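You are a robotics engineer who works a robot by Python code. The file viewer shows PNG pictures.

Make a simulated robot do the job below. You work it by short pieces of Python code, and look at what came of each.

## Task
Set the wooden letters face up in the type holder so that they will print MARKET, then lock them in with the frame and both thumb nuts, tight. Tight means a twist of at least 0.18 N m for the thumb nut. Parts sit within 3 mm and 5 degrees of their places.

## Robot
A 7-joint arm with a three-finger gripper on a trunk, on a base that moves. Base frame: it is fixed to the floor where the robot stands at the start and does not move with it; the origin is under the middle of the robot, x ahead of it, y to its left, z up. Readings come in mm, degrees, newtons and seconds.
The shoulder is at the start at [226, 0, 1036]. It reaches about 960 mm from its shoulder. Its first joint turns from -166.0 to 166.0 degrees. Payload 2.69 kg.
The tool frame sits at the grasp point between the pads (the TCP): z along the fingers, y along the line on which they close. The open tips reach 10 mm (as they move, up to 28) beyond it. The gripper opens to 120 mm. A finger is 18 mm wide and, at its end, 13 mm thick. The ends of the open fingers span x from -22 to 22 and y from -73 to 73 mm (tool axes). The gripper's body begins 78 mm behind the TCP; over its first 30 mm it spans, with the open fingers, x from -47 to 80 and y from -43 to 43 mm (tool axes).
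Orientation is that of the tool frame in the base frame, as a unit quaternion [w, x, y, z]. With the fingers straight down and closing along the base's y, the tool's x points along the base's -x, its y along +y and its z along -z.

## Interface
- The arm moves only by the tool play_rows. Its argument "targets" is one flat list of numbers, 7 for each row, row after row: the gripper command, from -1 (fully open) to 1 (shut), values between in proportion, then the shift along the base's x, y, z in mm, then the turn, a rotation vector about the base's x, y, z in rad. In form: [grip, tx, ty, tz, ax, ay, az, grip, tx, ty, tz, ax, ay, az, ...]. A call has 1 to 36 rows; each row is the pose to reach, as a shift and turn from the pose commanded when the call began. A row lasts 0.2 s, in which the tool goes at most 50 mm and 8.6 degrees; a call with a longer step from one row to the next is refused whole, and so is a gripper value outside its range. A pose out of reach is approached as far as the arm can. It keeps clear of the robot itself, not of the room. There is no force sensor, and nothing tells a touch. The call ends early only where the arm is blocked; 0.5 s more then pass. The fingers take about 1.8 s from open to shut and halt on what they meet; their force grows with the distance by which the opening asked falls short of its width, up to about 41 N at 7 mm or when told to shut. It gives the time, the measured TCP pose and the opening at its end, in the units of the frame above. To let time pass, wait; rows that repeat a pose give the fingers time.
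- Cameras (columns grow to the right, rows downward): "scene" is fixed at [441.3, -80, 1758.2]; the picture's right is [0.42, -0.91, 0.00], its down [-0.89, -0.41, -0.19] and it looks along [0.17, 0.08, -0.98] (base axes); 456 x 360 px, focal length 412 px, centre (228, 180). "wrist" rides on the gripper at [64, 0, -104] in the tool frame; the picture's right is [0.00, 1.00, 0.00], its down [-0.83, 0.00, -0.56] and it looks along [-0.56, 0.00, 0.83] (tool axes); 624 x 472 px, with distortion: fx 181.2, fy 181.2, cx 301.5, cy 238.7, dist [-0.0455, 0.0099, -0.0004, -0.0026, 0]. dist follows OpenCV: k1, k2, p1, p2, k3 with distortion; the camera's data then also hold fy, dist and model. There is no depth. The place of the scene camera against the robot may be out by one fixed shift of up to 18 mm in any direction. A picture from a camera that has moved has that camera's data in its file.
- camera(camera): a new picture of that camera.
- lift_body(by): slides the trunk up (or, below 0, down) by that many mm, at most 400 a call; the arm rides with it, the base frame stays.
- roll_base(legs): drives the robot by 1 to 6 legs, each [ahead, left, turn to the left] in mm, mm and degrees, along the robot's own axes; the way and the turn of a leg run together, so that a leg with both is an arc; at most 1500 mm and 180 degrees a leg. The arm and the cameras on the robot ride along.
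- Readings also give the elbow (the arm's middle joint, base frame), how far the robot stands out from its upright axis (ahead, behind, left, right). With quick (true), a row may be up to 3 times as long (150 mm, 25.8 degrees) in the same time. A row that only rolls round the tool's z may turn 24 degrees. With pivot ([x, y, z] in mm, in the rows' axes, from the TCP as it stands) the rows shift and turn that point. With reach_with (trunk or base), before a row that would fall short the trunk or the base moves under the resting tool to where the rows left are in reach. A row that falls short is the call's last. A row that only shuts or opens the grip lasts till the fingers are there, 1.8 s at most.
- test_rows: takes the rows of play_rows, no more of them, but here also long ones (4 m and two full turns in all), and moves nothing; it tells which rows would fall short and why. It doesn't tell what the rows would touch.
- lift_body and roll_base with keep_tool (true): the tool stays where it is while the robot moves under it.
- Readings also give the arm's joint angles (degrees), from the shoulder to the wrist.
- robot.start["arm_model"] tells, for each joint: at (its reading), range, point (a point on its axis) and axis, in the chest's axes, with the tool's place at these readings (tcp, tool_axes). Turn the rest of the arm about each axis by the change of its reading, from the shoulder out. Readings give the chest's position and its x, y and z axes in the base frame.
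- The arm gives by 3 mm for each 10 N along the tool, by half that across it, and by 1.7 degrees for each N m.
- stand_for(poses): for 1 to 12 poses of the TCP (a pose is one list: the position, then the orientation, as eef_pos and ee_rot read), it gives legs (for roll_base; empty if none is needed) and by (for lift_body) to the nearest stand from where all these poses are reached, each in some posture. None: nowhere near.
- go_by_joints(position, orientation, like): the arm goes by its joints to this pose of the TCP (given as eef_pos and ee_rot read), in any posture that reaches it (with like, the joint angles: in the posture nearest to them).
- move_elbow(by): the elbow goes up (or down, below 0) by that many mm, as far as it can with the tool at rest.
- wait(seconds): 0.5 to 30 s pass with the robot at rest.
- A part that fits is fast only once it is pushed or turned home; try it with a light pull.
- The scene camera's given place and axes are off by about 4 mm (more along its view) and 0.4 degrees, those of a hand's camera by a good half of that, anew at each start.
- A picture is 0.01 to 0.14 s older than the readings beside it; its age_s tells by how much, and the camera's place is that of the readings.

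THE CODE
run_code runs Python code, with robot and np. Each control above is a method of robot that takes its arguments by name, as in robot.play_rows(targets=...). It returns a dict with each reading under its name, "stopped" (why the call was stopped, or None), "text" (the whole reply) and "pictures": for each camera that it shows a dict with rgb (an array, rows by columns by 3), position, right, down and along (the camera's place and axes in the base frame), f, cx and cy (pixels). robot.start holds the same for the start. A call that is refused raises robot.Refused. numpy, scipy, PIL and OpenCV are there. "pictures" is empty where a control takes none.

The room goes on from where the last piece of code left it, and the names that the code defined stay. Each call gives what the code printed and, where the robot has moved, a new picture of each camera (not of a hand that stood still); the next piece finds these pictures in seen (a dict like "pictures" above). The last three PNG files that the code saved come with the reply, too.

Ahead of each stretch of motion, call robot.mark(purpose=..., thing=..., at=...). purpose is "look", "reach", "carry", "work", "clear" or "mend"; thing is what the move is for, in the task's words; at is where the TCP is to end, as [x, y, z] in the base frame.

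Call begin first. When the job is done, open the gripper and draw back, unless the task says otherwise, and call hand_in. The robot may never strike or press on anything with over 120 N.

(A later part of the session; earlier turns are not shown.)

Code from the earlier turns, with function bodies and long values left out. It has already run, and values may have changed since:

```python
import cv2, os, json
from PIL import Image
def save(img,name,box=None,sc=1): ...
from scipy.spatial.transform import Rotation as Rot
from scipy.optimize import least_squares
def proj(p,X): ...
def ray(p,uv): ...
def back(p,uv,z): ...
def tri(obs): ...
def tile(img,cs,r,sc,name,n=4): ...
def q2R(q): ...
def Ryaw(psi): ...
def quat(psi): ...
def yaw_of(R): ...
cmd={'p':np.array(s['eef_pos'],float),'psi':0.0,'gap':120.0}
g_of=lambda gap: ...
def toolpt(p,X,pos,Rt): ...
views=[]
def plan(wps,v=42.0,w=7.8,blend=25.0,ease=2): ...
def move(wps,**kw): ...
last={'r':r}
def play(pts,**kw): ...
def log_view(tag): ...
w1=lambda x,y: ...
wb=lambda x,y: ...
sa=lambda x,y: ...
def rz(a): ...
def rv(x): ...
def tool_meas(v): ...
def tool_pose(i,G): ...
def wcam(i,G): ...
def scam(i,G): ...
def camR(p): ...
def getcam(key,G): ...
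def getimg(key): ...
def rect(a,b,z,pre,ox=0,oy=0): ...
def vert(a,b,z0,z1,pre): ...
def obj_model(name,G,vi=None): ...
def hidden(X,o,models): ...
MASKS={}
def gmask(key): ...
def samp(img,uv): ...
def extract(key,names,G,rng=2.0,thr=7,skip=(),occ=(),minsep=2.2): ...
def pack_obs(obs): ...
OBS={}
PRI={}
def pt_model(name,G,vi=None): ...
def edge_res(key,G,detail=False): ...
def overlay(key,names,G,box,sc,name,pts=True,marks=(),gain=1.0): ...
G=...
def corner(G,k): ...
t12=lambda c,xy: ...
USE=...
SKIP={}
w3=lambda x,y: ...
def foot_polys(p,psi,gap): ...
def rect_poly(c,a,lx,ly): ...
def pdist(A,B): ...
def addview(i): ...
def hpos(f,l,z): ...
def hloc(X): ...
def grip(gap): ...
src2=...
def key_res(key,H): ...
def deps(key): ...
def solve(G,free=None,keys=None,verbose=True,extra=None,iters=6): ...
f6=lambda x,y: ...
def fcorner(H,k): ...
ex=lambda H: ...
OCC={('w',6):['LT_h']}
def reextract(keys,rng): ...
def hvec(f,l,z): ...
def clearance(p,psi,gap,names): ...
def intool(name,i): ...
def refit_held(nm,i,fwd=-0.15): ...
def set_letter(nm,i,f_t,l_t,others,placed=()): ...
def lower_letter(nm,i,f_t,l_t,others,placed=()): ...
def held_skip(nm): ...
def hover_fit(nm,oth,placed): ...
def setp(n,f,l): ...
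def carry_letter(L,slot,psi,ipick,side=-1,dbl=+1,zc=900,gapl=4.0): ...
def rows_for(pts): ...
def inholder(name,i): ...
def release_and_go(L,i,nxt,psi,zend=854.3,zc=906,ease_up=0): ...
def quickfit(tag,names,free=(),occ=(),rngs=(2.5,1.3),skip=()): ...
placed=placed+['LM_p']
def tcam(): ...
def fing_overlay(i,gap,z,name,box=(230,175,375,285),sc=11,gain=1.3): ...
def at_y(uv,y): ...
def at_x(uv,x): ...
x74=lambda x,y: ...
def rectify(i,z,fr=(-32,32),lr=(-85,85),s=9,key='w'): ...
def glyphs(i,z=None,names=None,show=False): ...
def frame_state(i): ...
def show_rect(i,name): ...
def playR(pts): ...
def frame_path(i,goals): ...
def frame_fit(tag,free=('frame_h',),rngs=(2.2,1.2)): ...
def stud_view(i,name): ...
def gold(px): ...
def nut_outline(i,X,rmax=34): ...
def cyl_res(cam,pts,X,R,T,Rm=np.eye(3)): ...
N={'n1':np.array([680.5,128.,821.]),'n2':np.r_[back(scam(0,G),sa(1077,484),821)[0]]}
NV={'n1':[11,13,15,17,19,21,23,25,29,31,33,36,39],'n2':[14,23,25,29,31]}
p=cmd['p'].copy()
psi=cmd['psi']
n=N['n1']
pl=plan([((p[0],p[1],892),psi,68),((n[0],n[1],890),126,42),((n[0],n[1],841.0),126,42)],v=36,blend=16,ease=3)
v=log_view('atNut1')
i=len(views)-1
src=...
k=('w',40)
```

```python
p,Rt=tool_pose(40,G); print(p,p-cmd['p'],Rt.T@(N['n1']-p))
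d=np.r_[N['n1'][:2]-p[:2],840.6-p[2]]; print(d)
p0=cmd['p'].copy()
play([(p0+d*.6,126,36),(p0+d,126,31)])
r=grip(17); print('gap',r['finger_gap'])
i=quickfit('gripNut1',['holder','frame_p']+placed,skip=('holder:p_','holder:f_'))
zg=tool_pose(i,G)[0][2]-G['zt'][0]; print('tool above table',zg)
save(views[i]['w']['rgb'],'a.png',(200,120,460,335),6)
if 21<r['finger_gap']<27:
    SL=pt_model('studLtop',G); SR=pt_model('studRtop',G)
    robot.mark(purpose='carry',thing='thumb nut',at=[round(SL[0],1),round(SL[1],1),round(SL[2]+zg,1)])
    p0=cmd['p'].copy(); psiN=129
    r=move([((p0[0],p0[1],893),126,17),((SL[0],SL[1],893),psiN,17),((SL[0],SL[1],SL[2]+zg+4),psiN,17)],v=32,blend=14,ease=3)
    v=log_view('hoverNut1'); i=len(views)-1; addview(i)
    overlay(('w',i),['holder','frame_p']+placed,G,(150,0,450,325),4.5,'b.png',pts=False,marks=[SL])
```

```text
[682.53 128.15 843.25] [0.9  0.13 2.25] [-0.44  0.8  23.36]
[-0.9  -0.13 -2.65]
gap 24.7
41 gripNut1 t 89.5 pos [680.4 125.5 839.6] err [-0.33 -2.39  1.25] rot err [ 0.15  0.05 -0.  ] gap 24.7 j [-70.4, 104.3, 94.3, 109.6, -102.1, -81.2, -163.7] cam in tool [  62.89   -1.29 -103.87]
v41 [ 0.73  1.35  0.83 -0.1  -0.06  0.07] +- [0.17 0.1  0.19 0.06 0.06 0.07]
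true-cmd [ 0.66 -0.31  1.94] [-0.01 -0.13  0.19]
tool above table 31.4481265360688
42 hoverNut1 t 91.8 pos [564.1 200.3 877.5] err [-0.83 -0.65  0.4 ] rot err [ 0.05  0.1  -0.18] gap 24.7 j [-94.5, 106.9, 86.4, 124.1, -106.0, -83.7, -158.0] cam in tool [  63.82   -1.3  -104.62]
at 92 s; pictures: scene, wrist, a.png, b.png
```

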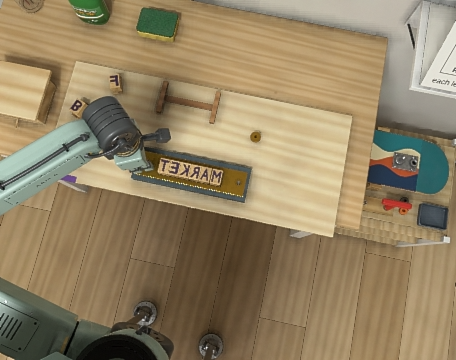

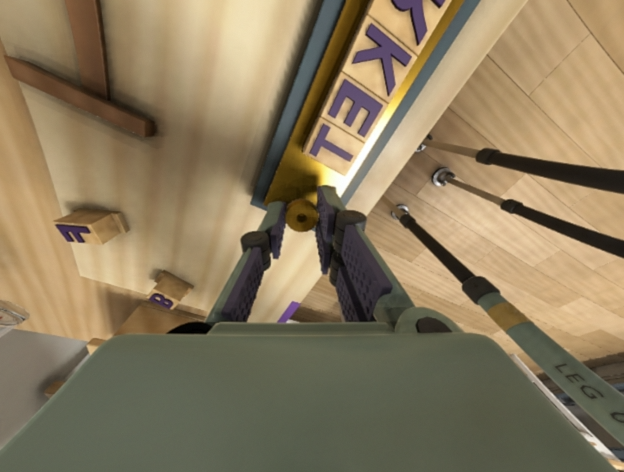

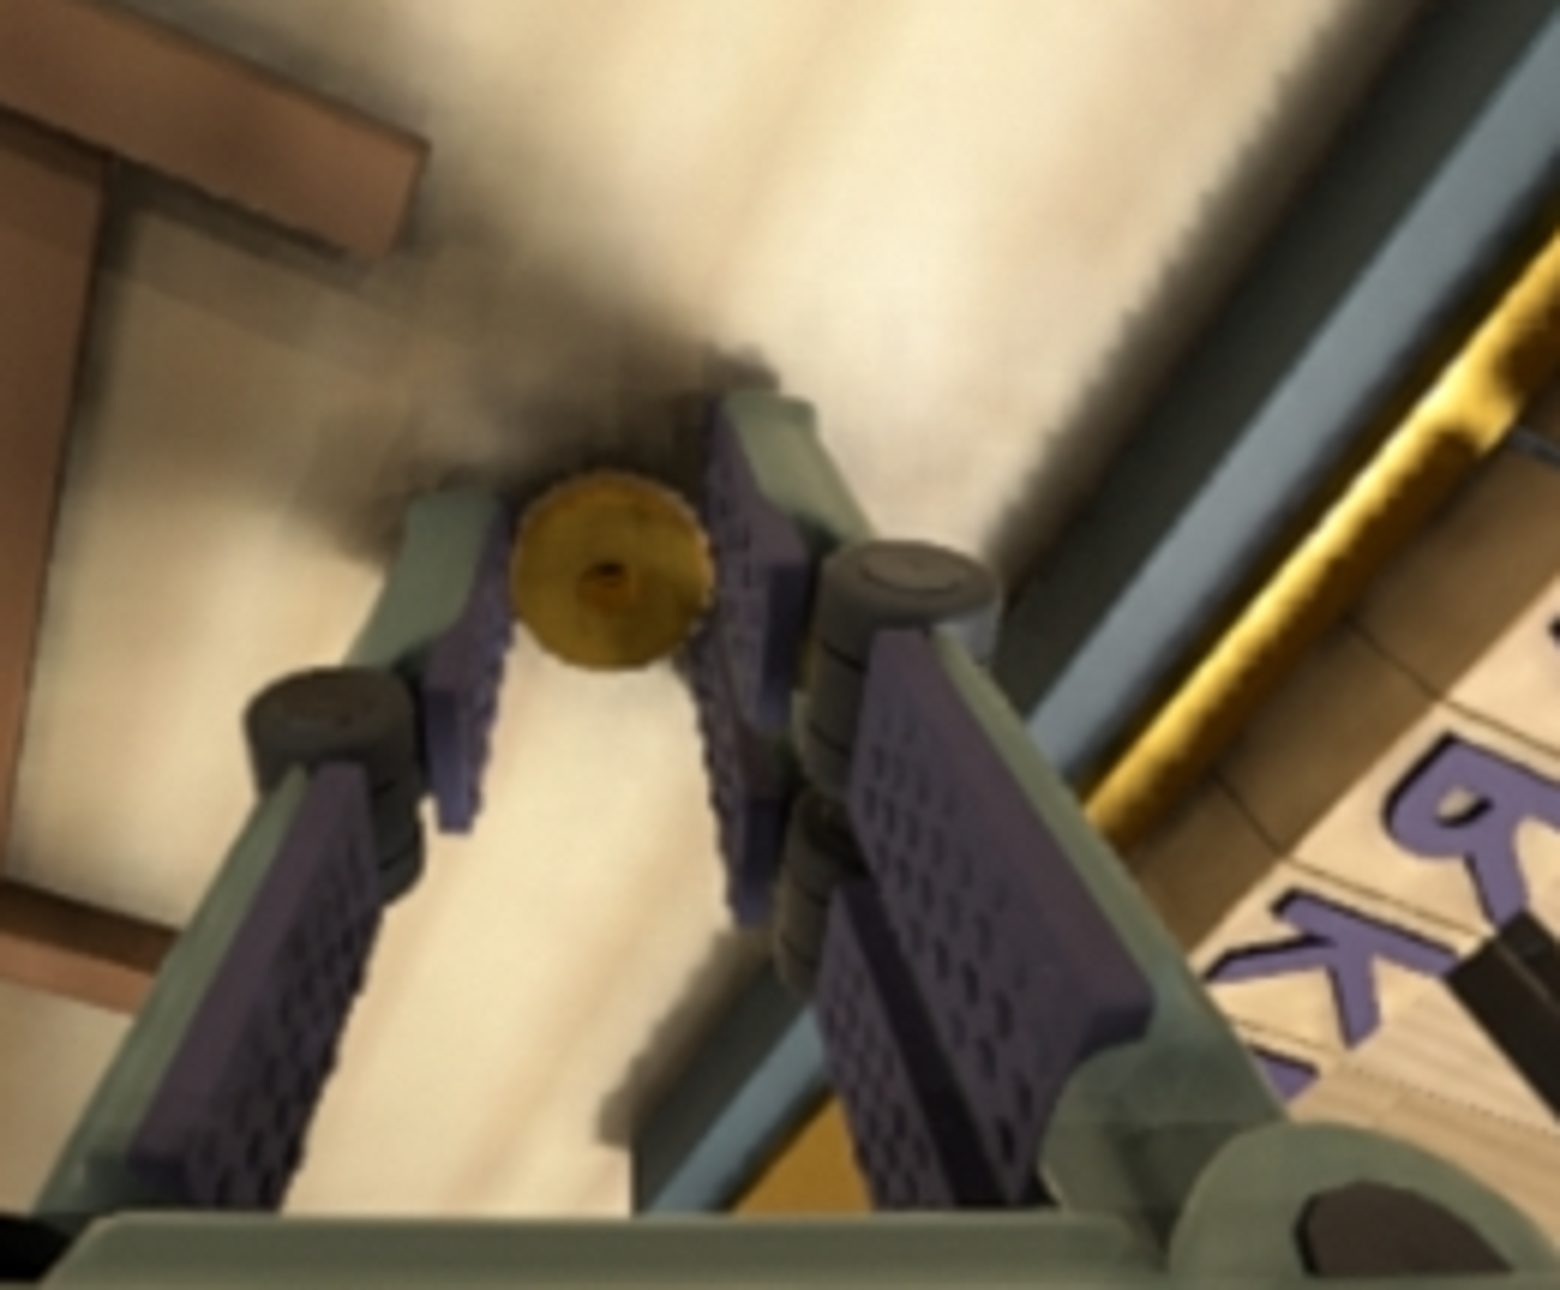

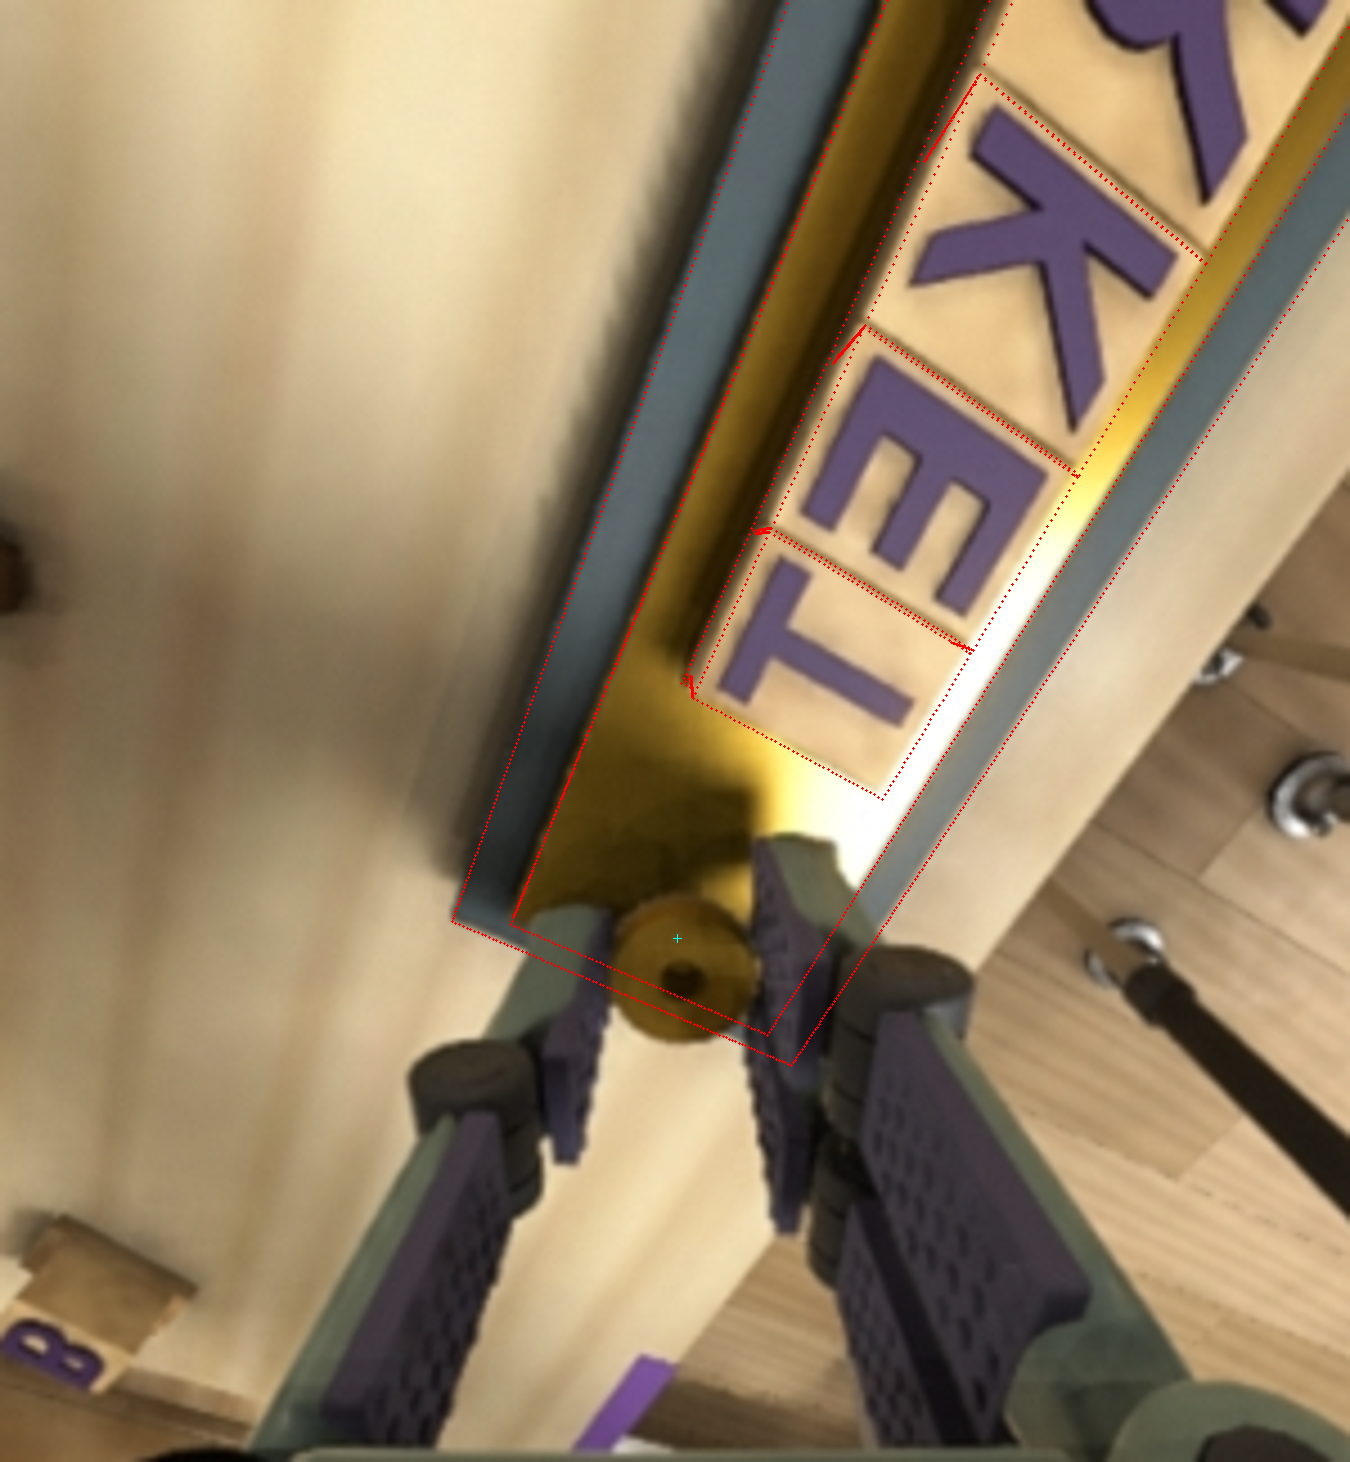

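```python
MASKS[25]=[[w1(*a) for a in [(402,505),(450,485),(505,492),(520,610),(475,835),(430,835),(425,880),(385,910),(275,1220),(30,1220),(262,790),(240,720),(265,675),(350,662)]],
 [w1(*a) for a in [(708,398),(760,388),(815,402),(870,535),(950,545),(1002,590),(998,670),(1290,1110),(1560,1220),(865,1220),(810,1000),(775,950),(728,928),(688,700),(705,560)]],
 [w1(612+108*np.cos(t),570+108*np.sin(t)) for t in np.linspace(0,6.28,16)]]
k=('w',42); USE[k]=['holder','frame_p','LF','LB']+placed; OCC[k]=[]; SKIP[k]=('holder:p_','holder:f_')
for rng in (2,1.2):
    reextract([k],rng); solve(G,['v42'],keys=[k],verbose=(rng==1.2))
solve(G,['v42','v40','v41','frame_p'],keys=[k,('w',40),('w',41)])
def nut_inhand(i,ztop,x0=(0,0.3)):
    "fit of the lower (far) arc of the nut's top face against the table"
    img=views[i]['w']['rgb'].astype(float); tc=tcam(); x=np.array([*x0,12.4])
    for it in range(2):
        pts=[]
        for t in np.radians(np.arange(125,236,5)):
            rr=np.arange(-2.5,2.5,.1); X=np.stack([x[0]+(x[2]+rr)*np.cos(t),x[1]+(x[2]+rr)*np.sin(t),ztop+0*rr],1)
            pr=samp(img,proj(tc,X)); g=np.linalg.norm(pr[6:]-pr[:-6],axis=1); pts.append(X[3+np.argmax(g),:2])
        pts=np.array(pts); sol=least_squares(lambda y:np.r_[np.linalg.norm(pts-y[:2],axis=1)-y[2],(y[2]-12.35)*3],x,loss='soft_l1',f_scale=.2); x=sol.x
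    return x,np.std(sol.fun)
for j in (41,42): print(nut_inhand(j,zg-11.1))
d=ray(tcam(),w1(609,587))[0]; o=tcam()['position']; print('hole',o+d*(zg-11.1-o[2])/d[2])
def nut_axis(i,off,zg):
    p,R=tool_pose(i,G); return hloc(p+R@np.array([off[0],off[1],zg])),np.degrees(Rot.from_matrix(R@Ryaw(float(views[i]['cmd']['psi'])).as_matrix().T).as_rotvec())
print(nut_axis(42,(0,0.3),zg),hloc(SL))
ims=[np.array(Image.fromarray(views[j]['w']['rgb']).crop((276,190,328,242)).resize((728,728),Image.BICUBIC))*1.6 for j in (41,42)]
Image.fromarray(np.clip(np.concatenate(ims,1),0,255).astype(np.uint8)).save('a.png')
```

```text
v42 [-0.59  0.12  0.39 -0.03  0.11  0.03] +- [0.07 0.11 0.18 0.05 0.07 0.02]
v42 [-0.61  0.1   0.36 -0.01  0.12  0.03] +- [0.07 0.11 0.18 0.05 0.07 0.02]
v40 [ 1.28  0.75  0.27 -0.08 -0.05  0.08] +- [0.19 0.1  0.2  0.05 0.06 0.06]
v41 [ 0.64  1.29  0.74 -0.08 -0.04  0.06] +- [0.18 0.11 0.2  0.06 0.06 0.07]
frame_p [589.34  91.3  831.71  13.02  -0.26  -0.1 ] +- [0.1  0.1  0.19 0.08 0.09 0.13]
(array([-0.93,  0.52, 12.36]), np.float64(0.470095288837584))
(array([-0.96,  0.63, 12.37]), np.float64(0.25024095380685346))
hole [-0.55  0.31 20.35]
(array([ -1.43, 112.02, 846.7 ]), array([ 0.  ,  0.23, -0.05])) [  0.   112.03 841.65]
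at 92 s; pictures: a.png
```

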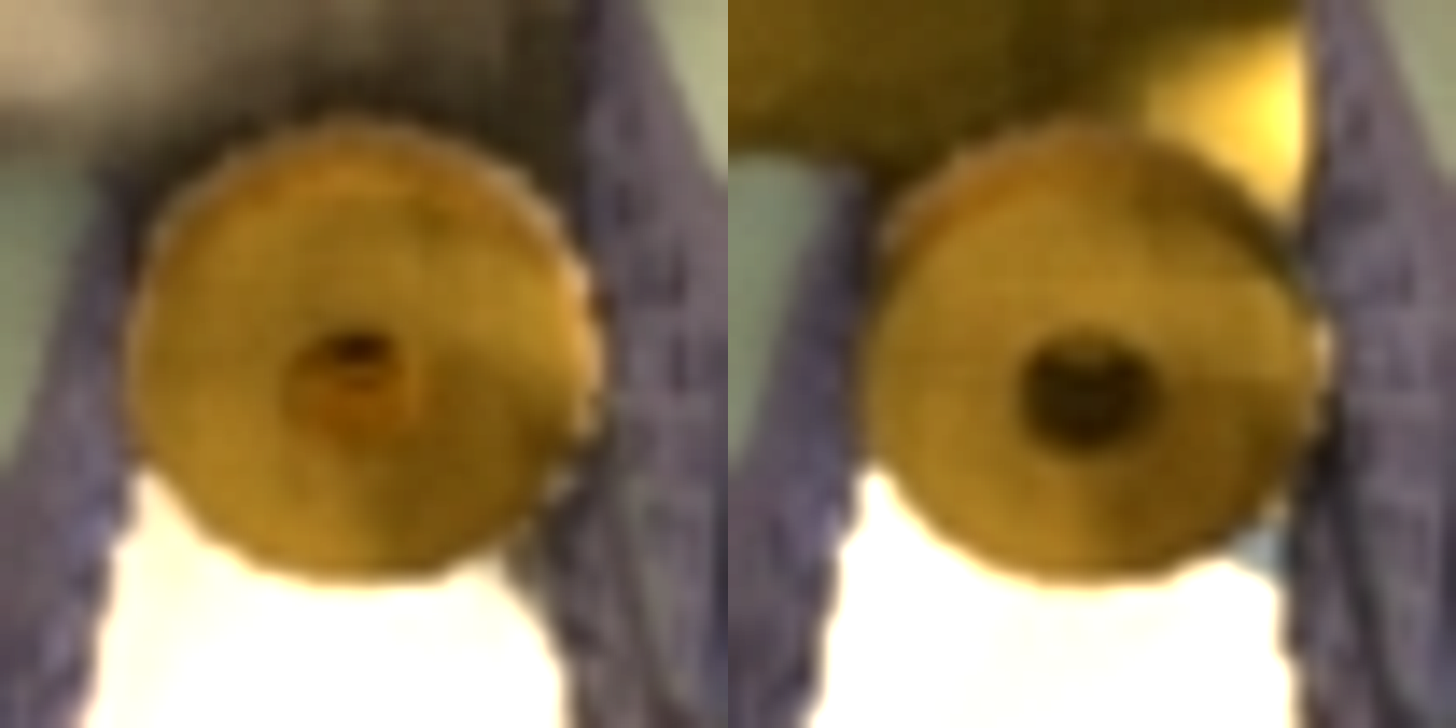

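```python
SK=('holder:p_','holder:f_')
NREF=['holder','frame_p','LF','LB']+placed
off=(-0.55,0.45)
def nfit(tag,rngs=(2.5,1.2)):
    v=log_view(tag); i=len(views)-1; addview(i); k=('w',i); USE[k]=list(NREF); OCC[k]=[]; SKIP[k]=SK
    for rng in rngs:
        reextract([k],rng); solve(G,['v%d'%i],keys=[k],verbose=(rng==rngs[-1]))
    a,t=nut_axis(i,off,zg); print('   nut bottom',a,'rot',t,'true-cmd',hloc(tool_pose(i,G)[0])-hloc(cmd['p']))
    return i,a
a,_=nut_axis(42,off,zg); S=hloc(SL); print(a)
p0=cmd['p'].copy(); d=np.array([S[0]-a[0],S[1]-a[1],S[2]+1.2-a[2]])
play([(p0+hvec(d[0]*.6,d[1]*.6,d[2]*.4),psiN,17),(p0+hvec(d[0]*.85,d[1]*.85,d[2]),psiN,17)])
i,a=nfit('overStudL')
if np.linalg.norm(a[:2]-S[:2])<1.2:
    p0=cmd['p'].copy(); d=np.array([S[0]-a[0],S[1]-a[1],S[2]-3.0-a[2]])
    play([(p0+hvec(d[0]*.6,d[1]*.6,d[2]*.3),psiN,17),(p0+hvec(d[0]*.6,d[1]*.6,d[2]*.7),psiN,17),(p0+hvec(d[0]*.6,d[1]*.6,d[2]),psiN,17)])
    i,a=nfit('onStudL')
def nutzoom(js,name):
    ims=[np.array(Image.fromarray(views[j]['w']['rgb']).crop((272,180,332,246)).resize((600,660),Image.BICUBIC))*1.5 for j in js]
    Image.fromarray(np.clip(np.concatenate(ims,1),0,255).astype(np.uint8)).save(name)
nutzoom([42,i],'a.png')
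```

```text
[ -1.81 112.45 846.7 ]
43 overStudL t 92.5 pos [565.8 200.1 873.7] err [-0.71 -0.85  0.46] rot err [ 0.05  0.1  -0.18] gap 24.7 j [-93.9, 106.6, 87.0, 124.0, -105.4, -83.4, -158.3] cam in tool [  63.86    0.41 -104.62]
v43 [ 0.71 -0.41  0.33 -0.07  0.14 -0.06] +- [0.06 0.1  0.17 0.05 0.06 0.02]
   nut bottom [  0.31 110.85 842.92] rot [ 0.1   0.18 -0.08] true-cmd [-0.5  -1.21  1.13]
at 93 s; pictures: scene, wrist, a.png
```

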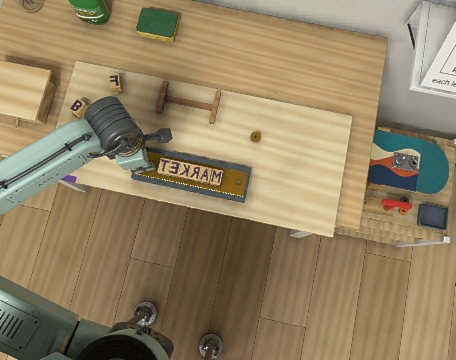

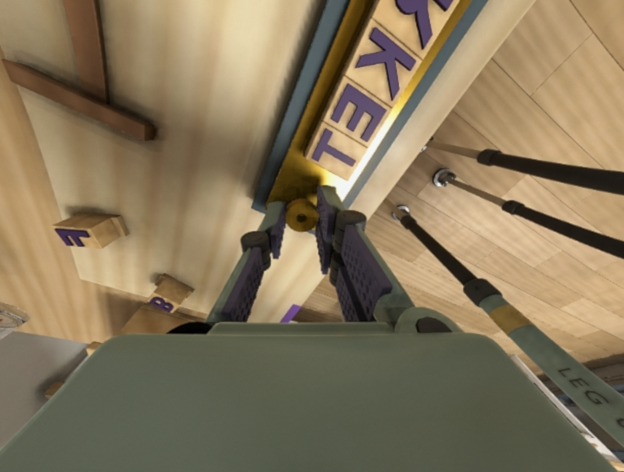

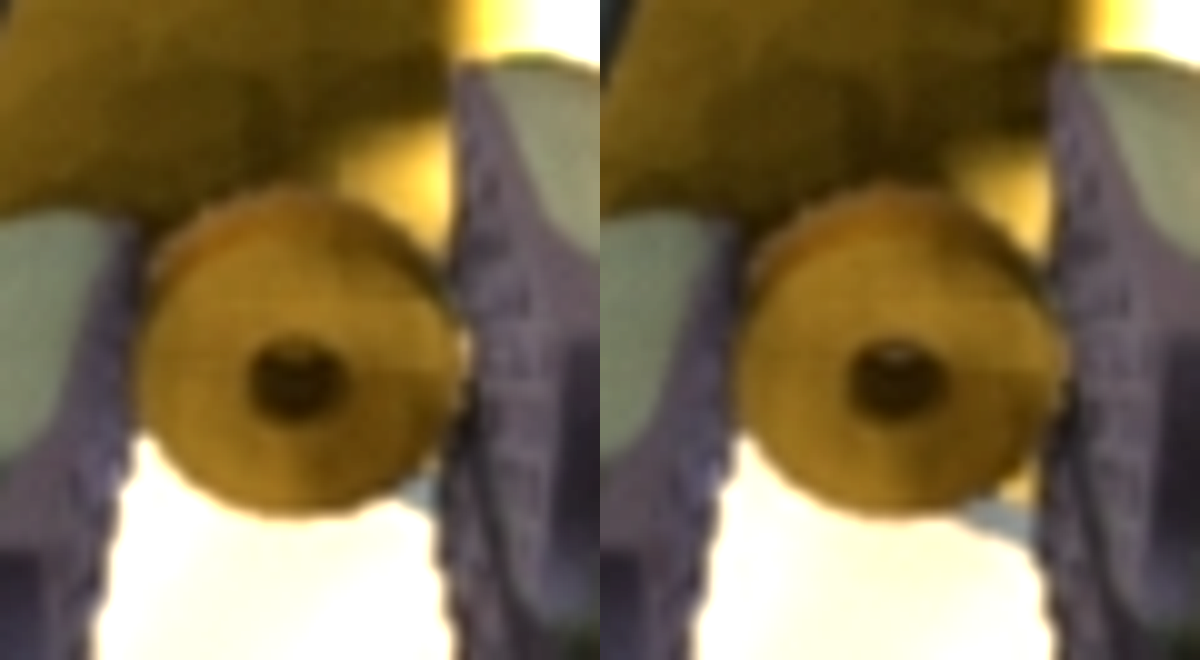

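```python
p0=cmd['p'].copy(); d=np.array([-0.2,0.8,S[2]-3.0-a[2]])
play([(p0+hvec(d[0],d[1],-0.5),psiN,17),(p0+hvec(d[0],d[1],d[2]*.55),psiN,17),(p0+hvec(*d),psiN,17)])
i,a=nfit('onStudL')
nutzoom([43,i],'a.png')
```

```text
44 onStudL t 93.4 pos [564.8 200.8 870.2] err [-1.33 -0.89  1.23] rot err [ 0.05  0.1  -0.18] gap 24.7 j [-94.0, 106.3, 87.5, 124.0, -104.8, -83.1, -158.2] cam in tool [  64.52   -0.09 -102.92]
v44 [ 0.72  0.66  0.09 -0.02  0.12  0.02] +- [0.06 0.1  0.17 0.05 0.06 0.02]
   nut bottom [  0.05 112.56 838.31] rot [ 0.07  0.22 -0.06] true-cmd [-0.54 -0.28  0.79]
at 93 s; pictures: scene, wrist, a.png
```

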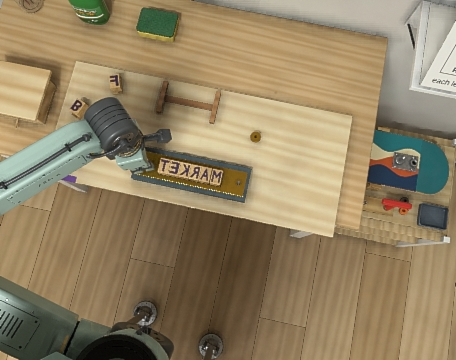

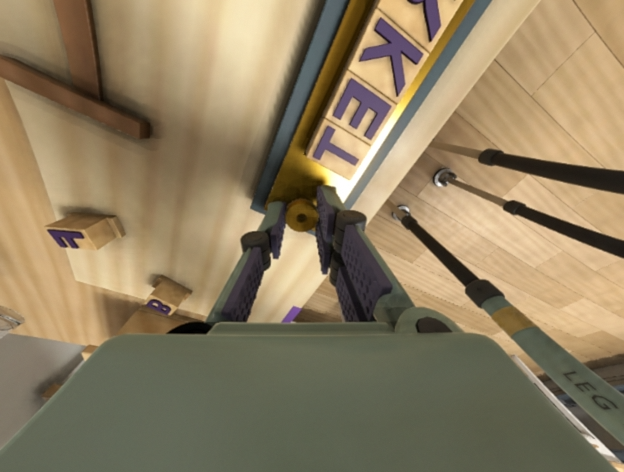

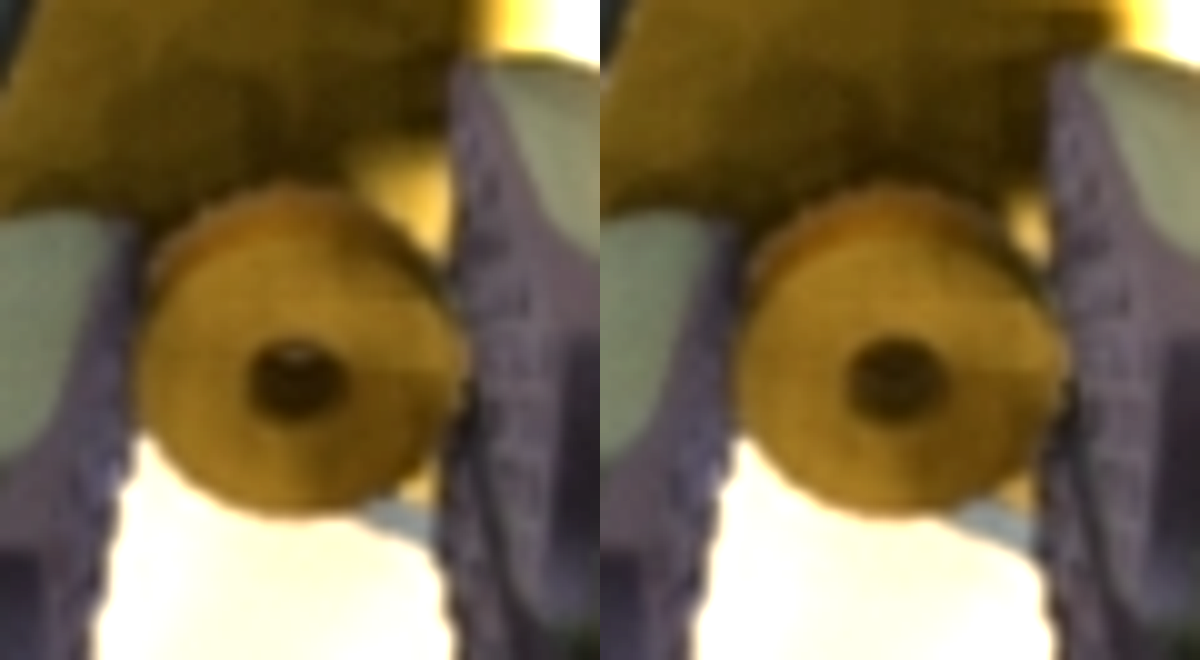

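```python
p0=cmd['p'].copy()
play([(p0+hvec(0,-0.2,-1.5),psiN,17),(p0+hvec(0,-0.2,-3.0),psiN,17)])
i,a=nfit('onStudL2')
print(last['r']['text'])
nutzoom([44,i],'a.png')
```

```text
45 onStudL2 t 93.9 pos [564.5 200.5 866.4] err [-1.68 -0.99  0.43] rot err [ 0.05  0.1  -0.18] gap 24.7 j [-93.9, 106.1, 87.8, 124.1, -104.5, -83.0, -158.5] cam in tool [  64.83   -0.48 -104.32]
v45 [ 0.67  0.47  0.92 -0.    0.11  0.02] +- [0.06 0.1  0.17 0.05 0.06 0.02]
   nut bottom [ -0.13 112.1  836.04] rot [ 0.09  0.19 -0.02] true-cmd [-0.74 -0.55  1.52]
t: 93.9
eef_pos: [564.5, 200.5, 866.4]
ee_rot: [0.0, 0.902, -0.432, -0.001]
finger_gap: 24.7
joint angles: [-93.9, 106.1, 87.8, 124.1, -104.5, -83.0, -158.5]
elbow: [238.6, 348.7, 1140.3]
joints allow a turn about the tool's z of: [330.0, -10.0]
trunk travel left (down, up): [-613.0, 0.0]
robot x, y, heading: [0.1, 0.8, 0.1]
stands out: [630.0, 306.0, 421.0, 306.0]
chest position: [126.2, 0.2, 1039.0]
chest axes: [[1.0, 0.0001, 0.0002], [-0.0001, 1.0, -0.0001], [-0.0002, 0.0001, 1.0]]
at 94 s; pictures: scene, wrist, a.png
```

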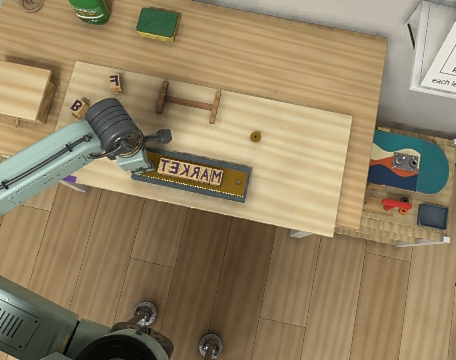

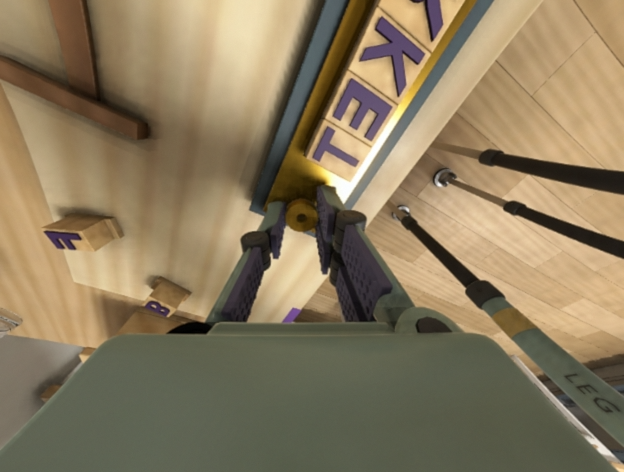

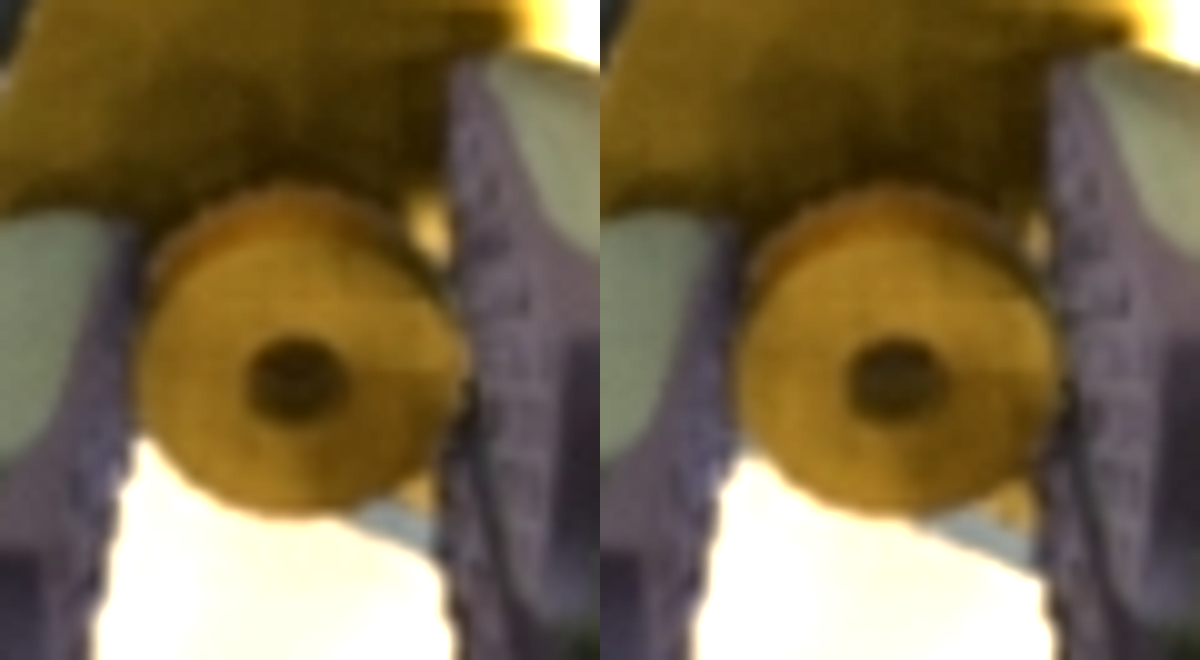

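```python
def roll_rows(psi_to,gap,dz=0.0,step=23.0,dxy=(0,0)):
    d=psi_to-cmd['psi']; n=int(np.ceil(abs(d)/step))+1
    wt=np.ones(n); wt[0]=wt[-1]=0.5; s_=np.cumsum(wt)/wt.sum()
    return [(cmd['p']+np.array([dxy[0],dxy[1],dz])*t,cmd['psi']+d*t,gap) for t in s_]
robot.mark(purpose='work',thing='thumb nut',at=[round(SL[0],1),round(SL[1],1),863])
try:
    r=play(roll_rows(-191,17,dz=-2.6))
except robot.Refused as e:
    print('refused',e)
    pts=[(cmd['p']+[0,0,-2.0],cmd['psi'],17)]+[(p+[0,0,-2.0],a_,g) for p,a_,g in roll_rows(-191,17)]
    r=play(pts)
print(r['text'])
i,a=nfit('turn1')
nutzoom([45,i],'a.png'); overlay(('w',i),NREF,G,(100,0,500,325),3.6,'b.png',pts=True)
```

```text
t: 97.3
eef_pos: [566.1, 201.0, 867.0]
ee_rot: [-0.001, 0.996, -0.093, 0.001]
finger_gap: 24.7
joint angles: [-92.3, 89.8, 79.7, 124.3, -95.5, -98.6, 158.4]
elbow: [245.5, 360.1, 1046.4]
joints allow a turn about the tool's z of: [10.0, -300.0]
trunk travel left (down, up): [-613.0, 0.0]
robot x, y, heading: [0.1, 0.8, 0.1]
stands out: [653.0, 306.0, 426.0, 306.0]
chest position: [124.4, 0.2, 1038.6]
chest axes: [[1.0, 0.0001, 0.0004], [-0.0001, 1.0, 0.0], [-0.0004, 0.0, 1.0]]
46 turn1 t 97.3 pos [566.1 201.  867. ] err [-0.08 -0.49  3.63] rot err [ 0.1  -0.13  0.33] gap 24.7 j [-92.3, 89.8, 79.7, 124.3, -95.5, -98.6, 158.4] cam in tool [  61.39    0.05 -102.59]
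v46 [ 0.54  0.24 -0.29  0.01  0.14  0.15] +- [0.04 0.08 0.07 0.02 0.05 0.01]
   nut bottom [ -0.13 112.22 834.53] rot [ 0.11 -0.02  0.6 ] true-cmd [-0.8   0.08  2.61]
at 97 s; pictures: scene, wrist, a.png, b.png
```

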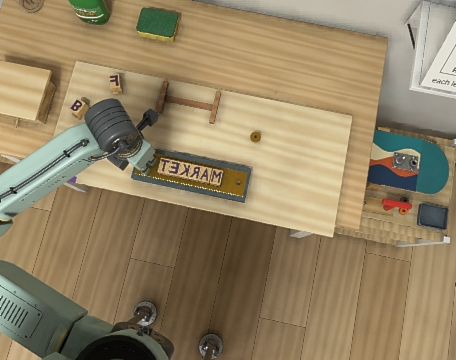

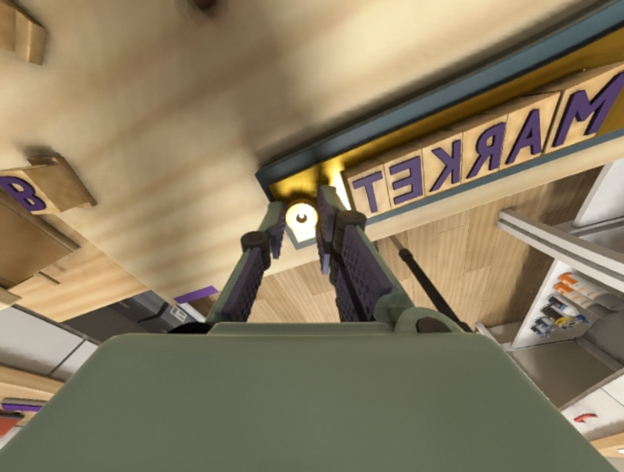

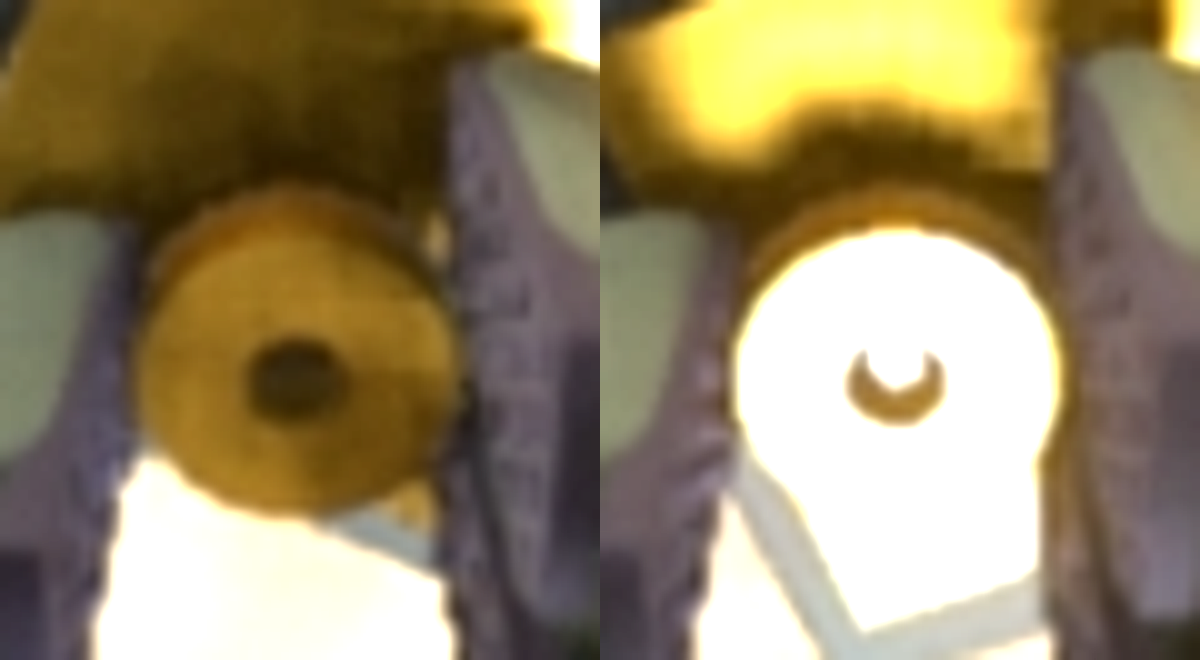

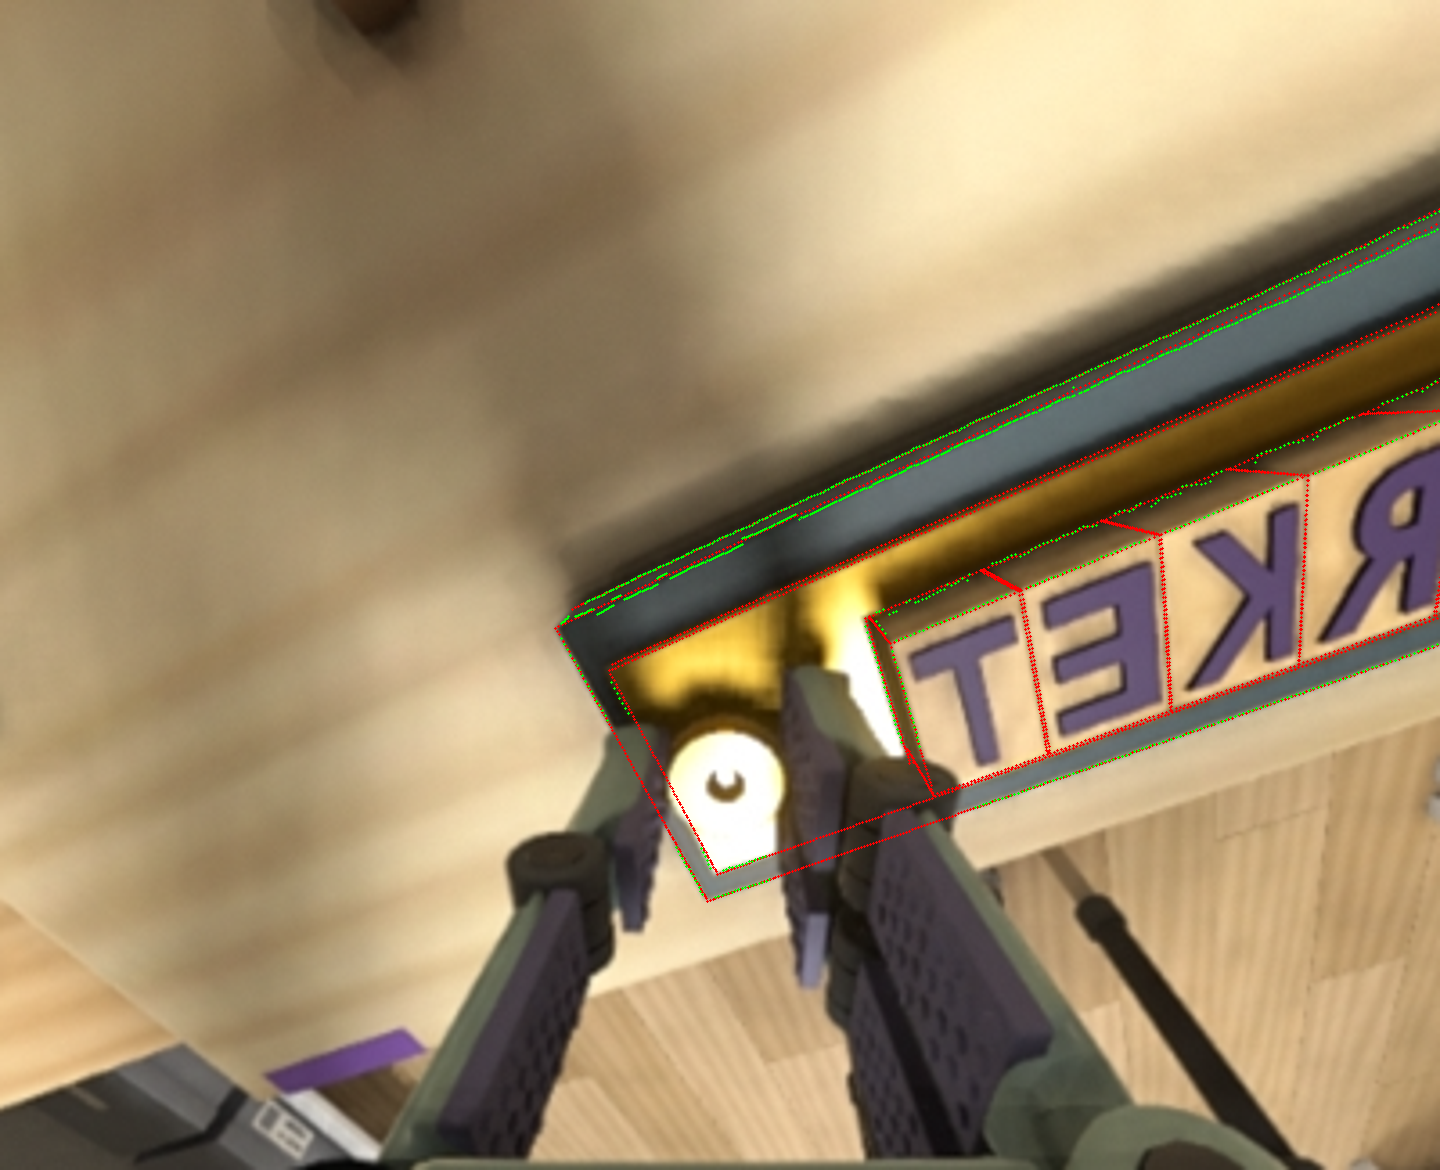

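```python
def nut_top(i,Sx,z0):
    "height of the nut's top face from its rim, with its axis on the stud"
    cam=wcam(i,G); img=views[i]['w']['rgb'].astype(float); u=cam['position'][:2]-Sx[:2]; a0=np.arctan2(u[1],u[0])
    zs=np.arange(z0-3,z0+3,.05); out=[]
    for name,R_,angs in (('far rim',12.3,np.arange(135,226,5)),('near rim',12.0,np.arange(-45,46,5)),('hole far',3.55,np.arange(130,231,10))):
        t=a0+np.radians(angs); sc=np.zeros(len(zs))
        ring=lambda r_,z: np.stack([Sx[0]+r_*np.cos(t),Sx[1]+r_*np.sin(t),z+0*t],1)
        A=samp(img,np.array([proj(cam,ring(R_-.4,z)) for z in zs])); B=samp(img,np.array([proj(cam,ring(R_+.4,z)) for z in zs]))
        sc=np.linalg.norm(A-B,axis=2).mean(1); out.append((name,round(zs[np.argmax(sc)],2),int(sc.max())))
    return out
for j in (44,45,46): print(j,nut_axis(j,off,zg)[0][2]+11.1,nut_top(j,SL,nut_axis(j,off,zg)[0][2]+11.1))
def wind_back(psi_to,dz=0.0,dxy=(0,0),gap=32):
    return play([(cmd['p']+[0,0,dz*.5],cmd['psi'],gap)]+[(p+[0,0,dz*.5],a_,g) for p,a_,g in roll_rows(psi_to,gap,dz=dz*.5,dxy=dxy)])
grip(32)
r=play(roll_rows(129,32,dz=1.2,dxy=hvec(0.4,0,0)[:2]))
print(r['joint angles'],r['stopped'])
i,a=nfit('back1'); print(nut_top(i,SL,845.6))
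nutzoom([46,i],'a.png')
```

```text
44 849.4144076014278 [('far rim', np.float64(850.86), 81), ('near rim', np.float64(851.66), 19), ('hole far', np.float64(851.61), 21)]
45 847.1398578588417 [('far rim', np.float64(847.99), 75), ('near rim', np.float64(848.54), 23), ('hole far', np.float64(848.69), 20)]
46 845.6324901362018 [('far rim', np.float64(846.98), 17), ('near rim', np.float64(846.48), 185), ('hole far', np.float64(847.53), 166)]
[-93.9, 110.5, 90.3, 124.0, -107.2, -78.7, -157.4] None
47 back1 t 101.2 pos [565.4 200.5 864.4] err [-1.17 -1.08 -0.17] rot err [-0.11  0.31  0.18] gap 31.7 j [-93.9, 110.5, 90.3, 124.0, -107.2, -78.7, -157.4] cam in tool [  63.15   -1.35 -104.73]
v47 [ 0.2  -0.2   0.41  0.05  0.03 -0.04] +- [0.06 0.1  0.16 0.05 0.06 0.02]
   nut bottom [  0.1  112.17 833.7 ] rot [-0.06  0.27  0.31] true-cmd [-0.84 -0.4   0.58]
[('far rim', np.float64(846.8), 61), ('near rim', np.float64(847.15), 25), ('hole far', np.float64(846.15), 31)]
at 101 s; pictures: scene, wrist, a.png
```

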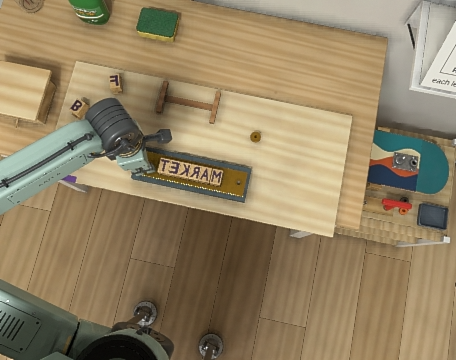

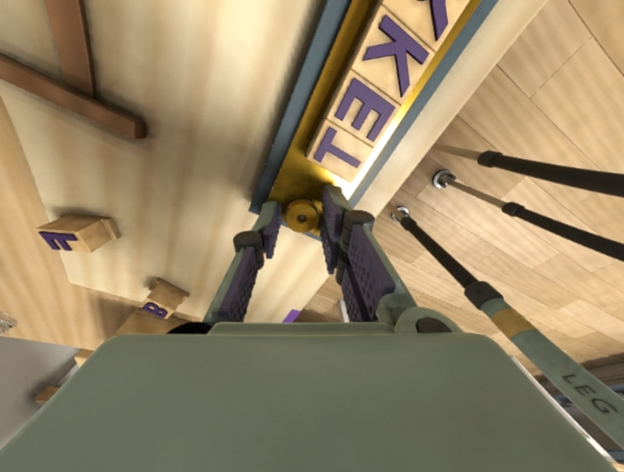

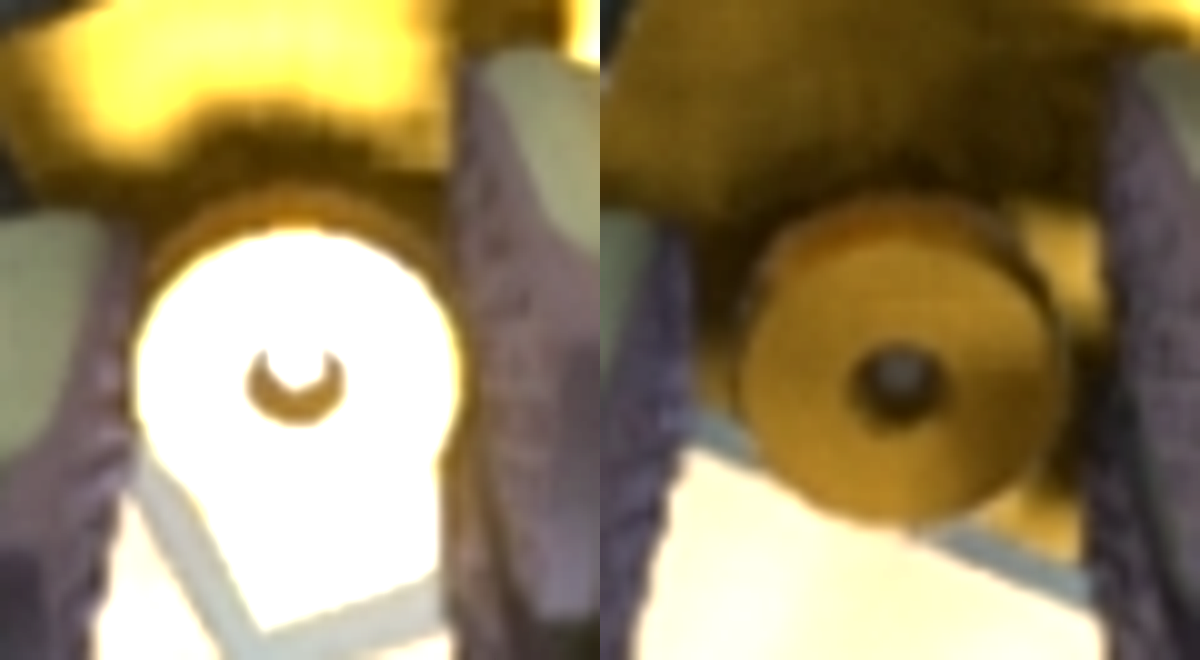

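```python
r=grip(20); print(r['finger_gap'])
z_before=tool_pose(i,G)[0][2]
r=play(roll_rows(-191,20,dz=-1.8)); print(r['joint angles'],r['stopped'])
i,a=nfit('turn2'); print('tool dz',tool_pose(i,G)[0][2]-z_before, nut_top(i,SL,845.5))
def frame_check(i):
    k=('w',i); H=dict(G); PRI['frame_p']=(G['frame_p'].copy(),np.array([.4,.4,2,.2,1.0,1.0]))
    for rng in (2.0,1.2):
        OBS[k]=pack_obs(extract(k,USE[k],H,rng=rng,skip=SK,thr=6,minsep=1.8)); solve(H,['v%d'%i,'frame_p'],keys=[k],verbose=False)
    O,R,_,_=obj_model('frame_p',H); print('frame top at studs L,R',hloc(O+R@[0,112,0]),hloc(O+R@[0,-112,0]),'tilts',H['frame_p'][4:]); return H
H=frame_check(46); H=frame_check(i)
nutzoom([46,i],'a.png')
```

```text
24.9
[-91.9, 88.5, 79.4, 124.0, -94.8, -99.8, 158.6] None
48 turn2 t 105.4 pos [566.1 201.5 863.6] err [-0.47 -0.08  0.83] rot err [ 0.02  0.23 -0.02] gap 24.9 j [-91.9, 88.5, 79.4, 124.0, -94.8, -99.8, 158.6] cam in tool [  63.29   -0.35 -104.45]
v48 [-0.04 -0.18 -0.46  0.05  0.12  0.07] +- [0.04 0.08 0.07 0.02 0.05 0.01]
   nut bottom [  0.09 112.21 831.9 ] rot [0.05 0.3  0.2 ] true-cmd [-0.81  0.06  0.57]
tool dz -1.808954323283615 [('far rim', np.float64(846.75), 16), ('near rim', np.float64(845.55), 160), ('hole far', np.float64(846.7), 142)]
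frame top at studs L,R [ -0.54 112.28 831.44] [  -1.28 -111.72  831.52] tilts [-0.02 -0.05]
frame top at studs L,R [ -0.45 112.27 831.79] [  -0.9  -111.73  831.63] tilts [ 0.04 -0.99]
at 105 s; pictures: scene, wrist, a.png
```

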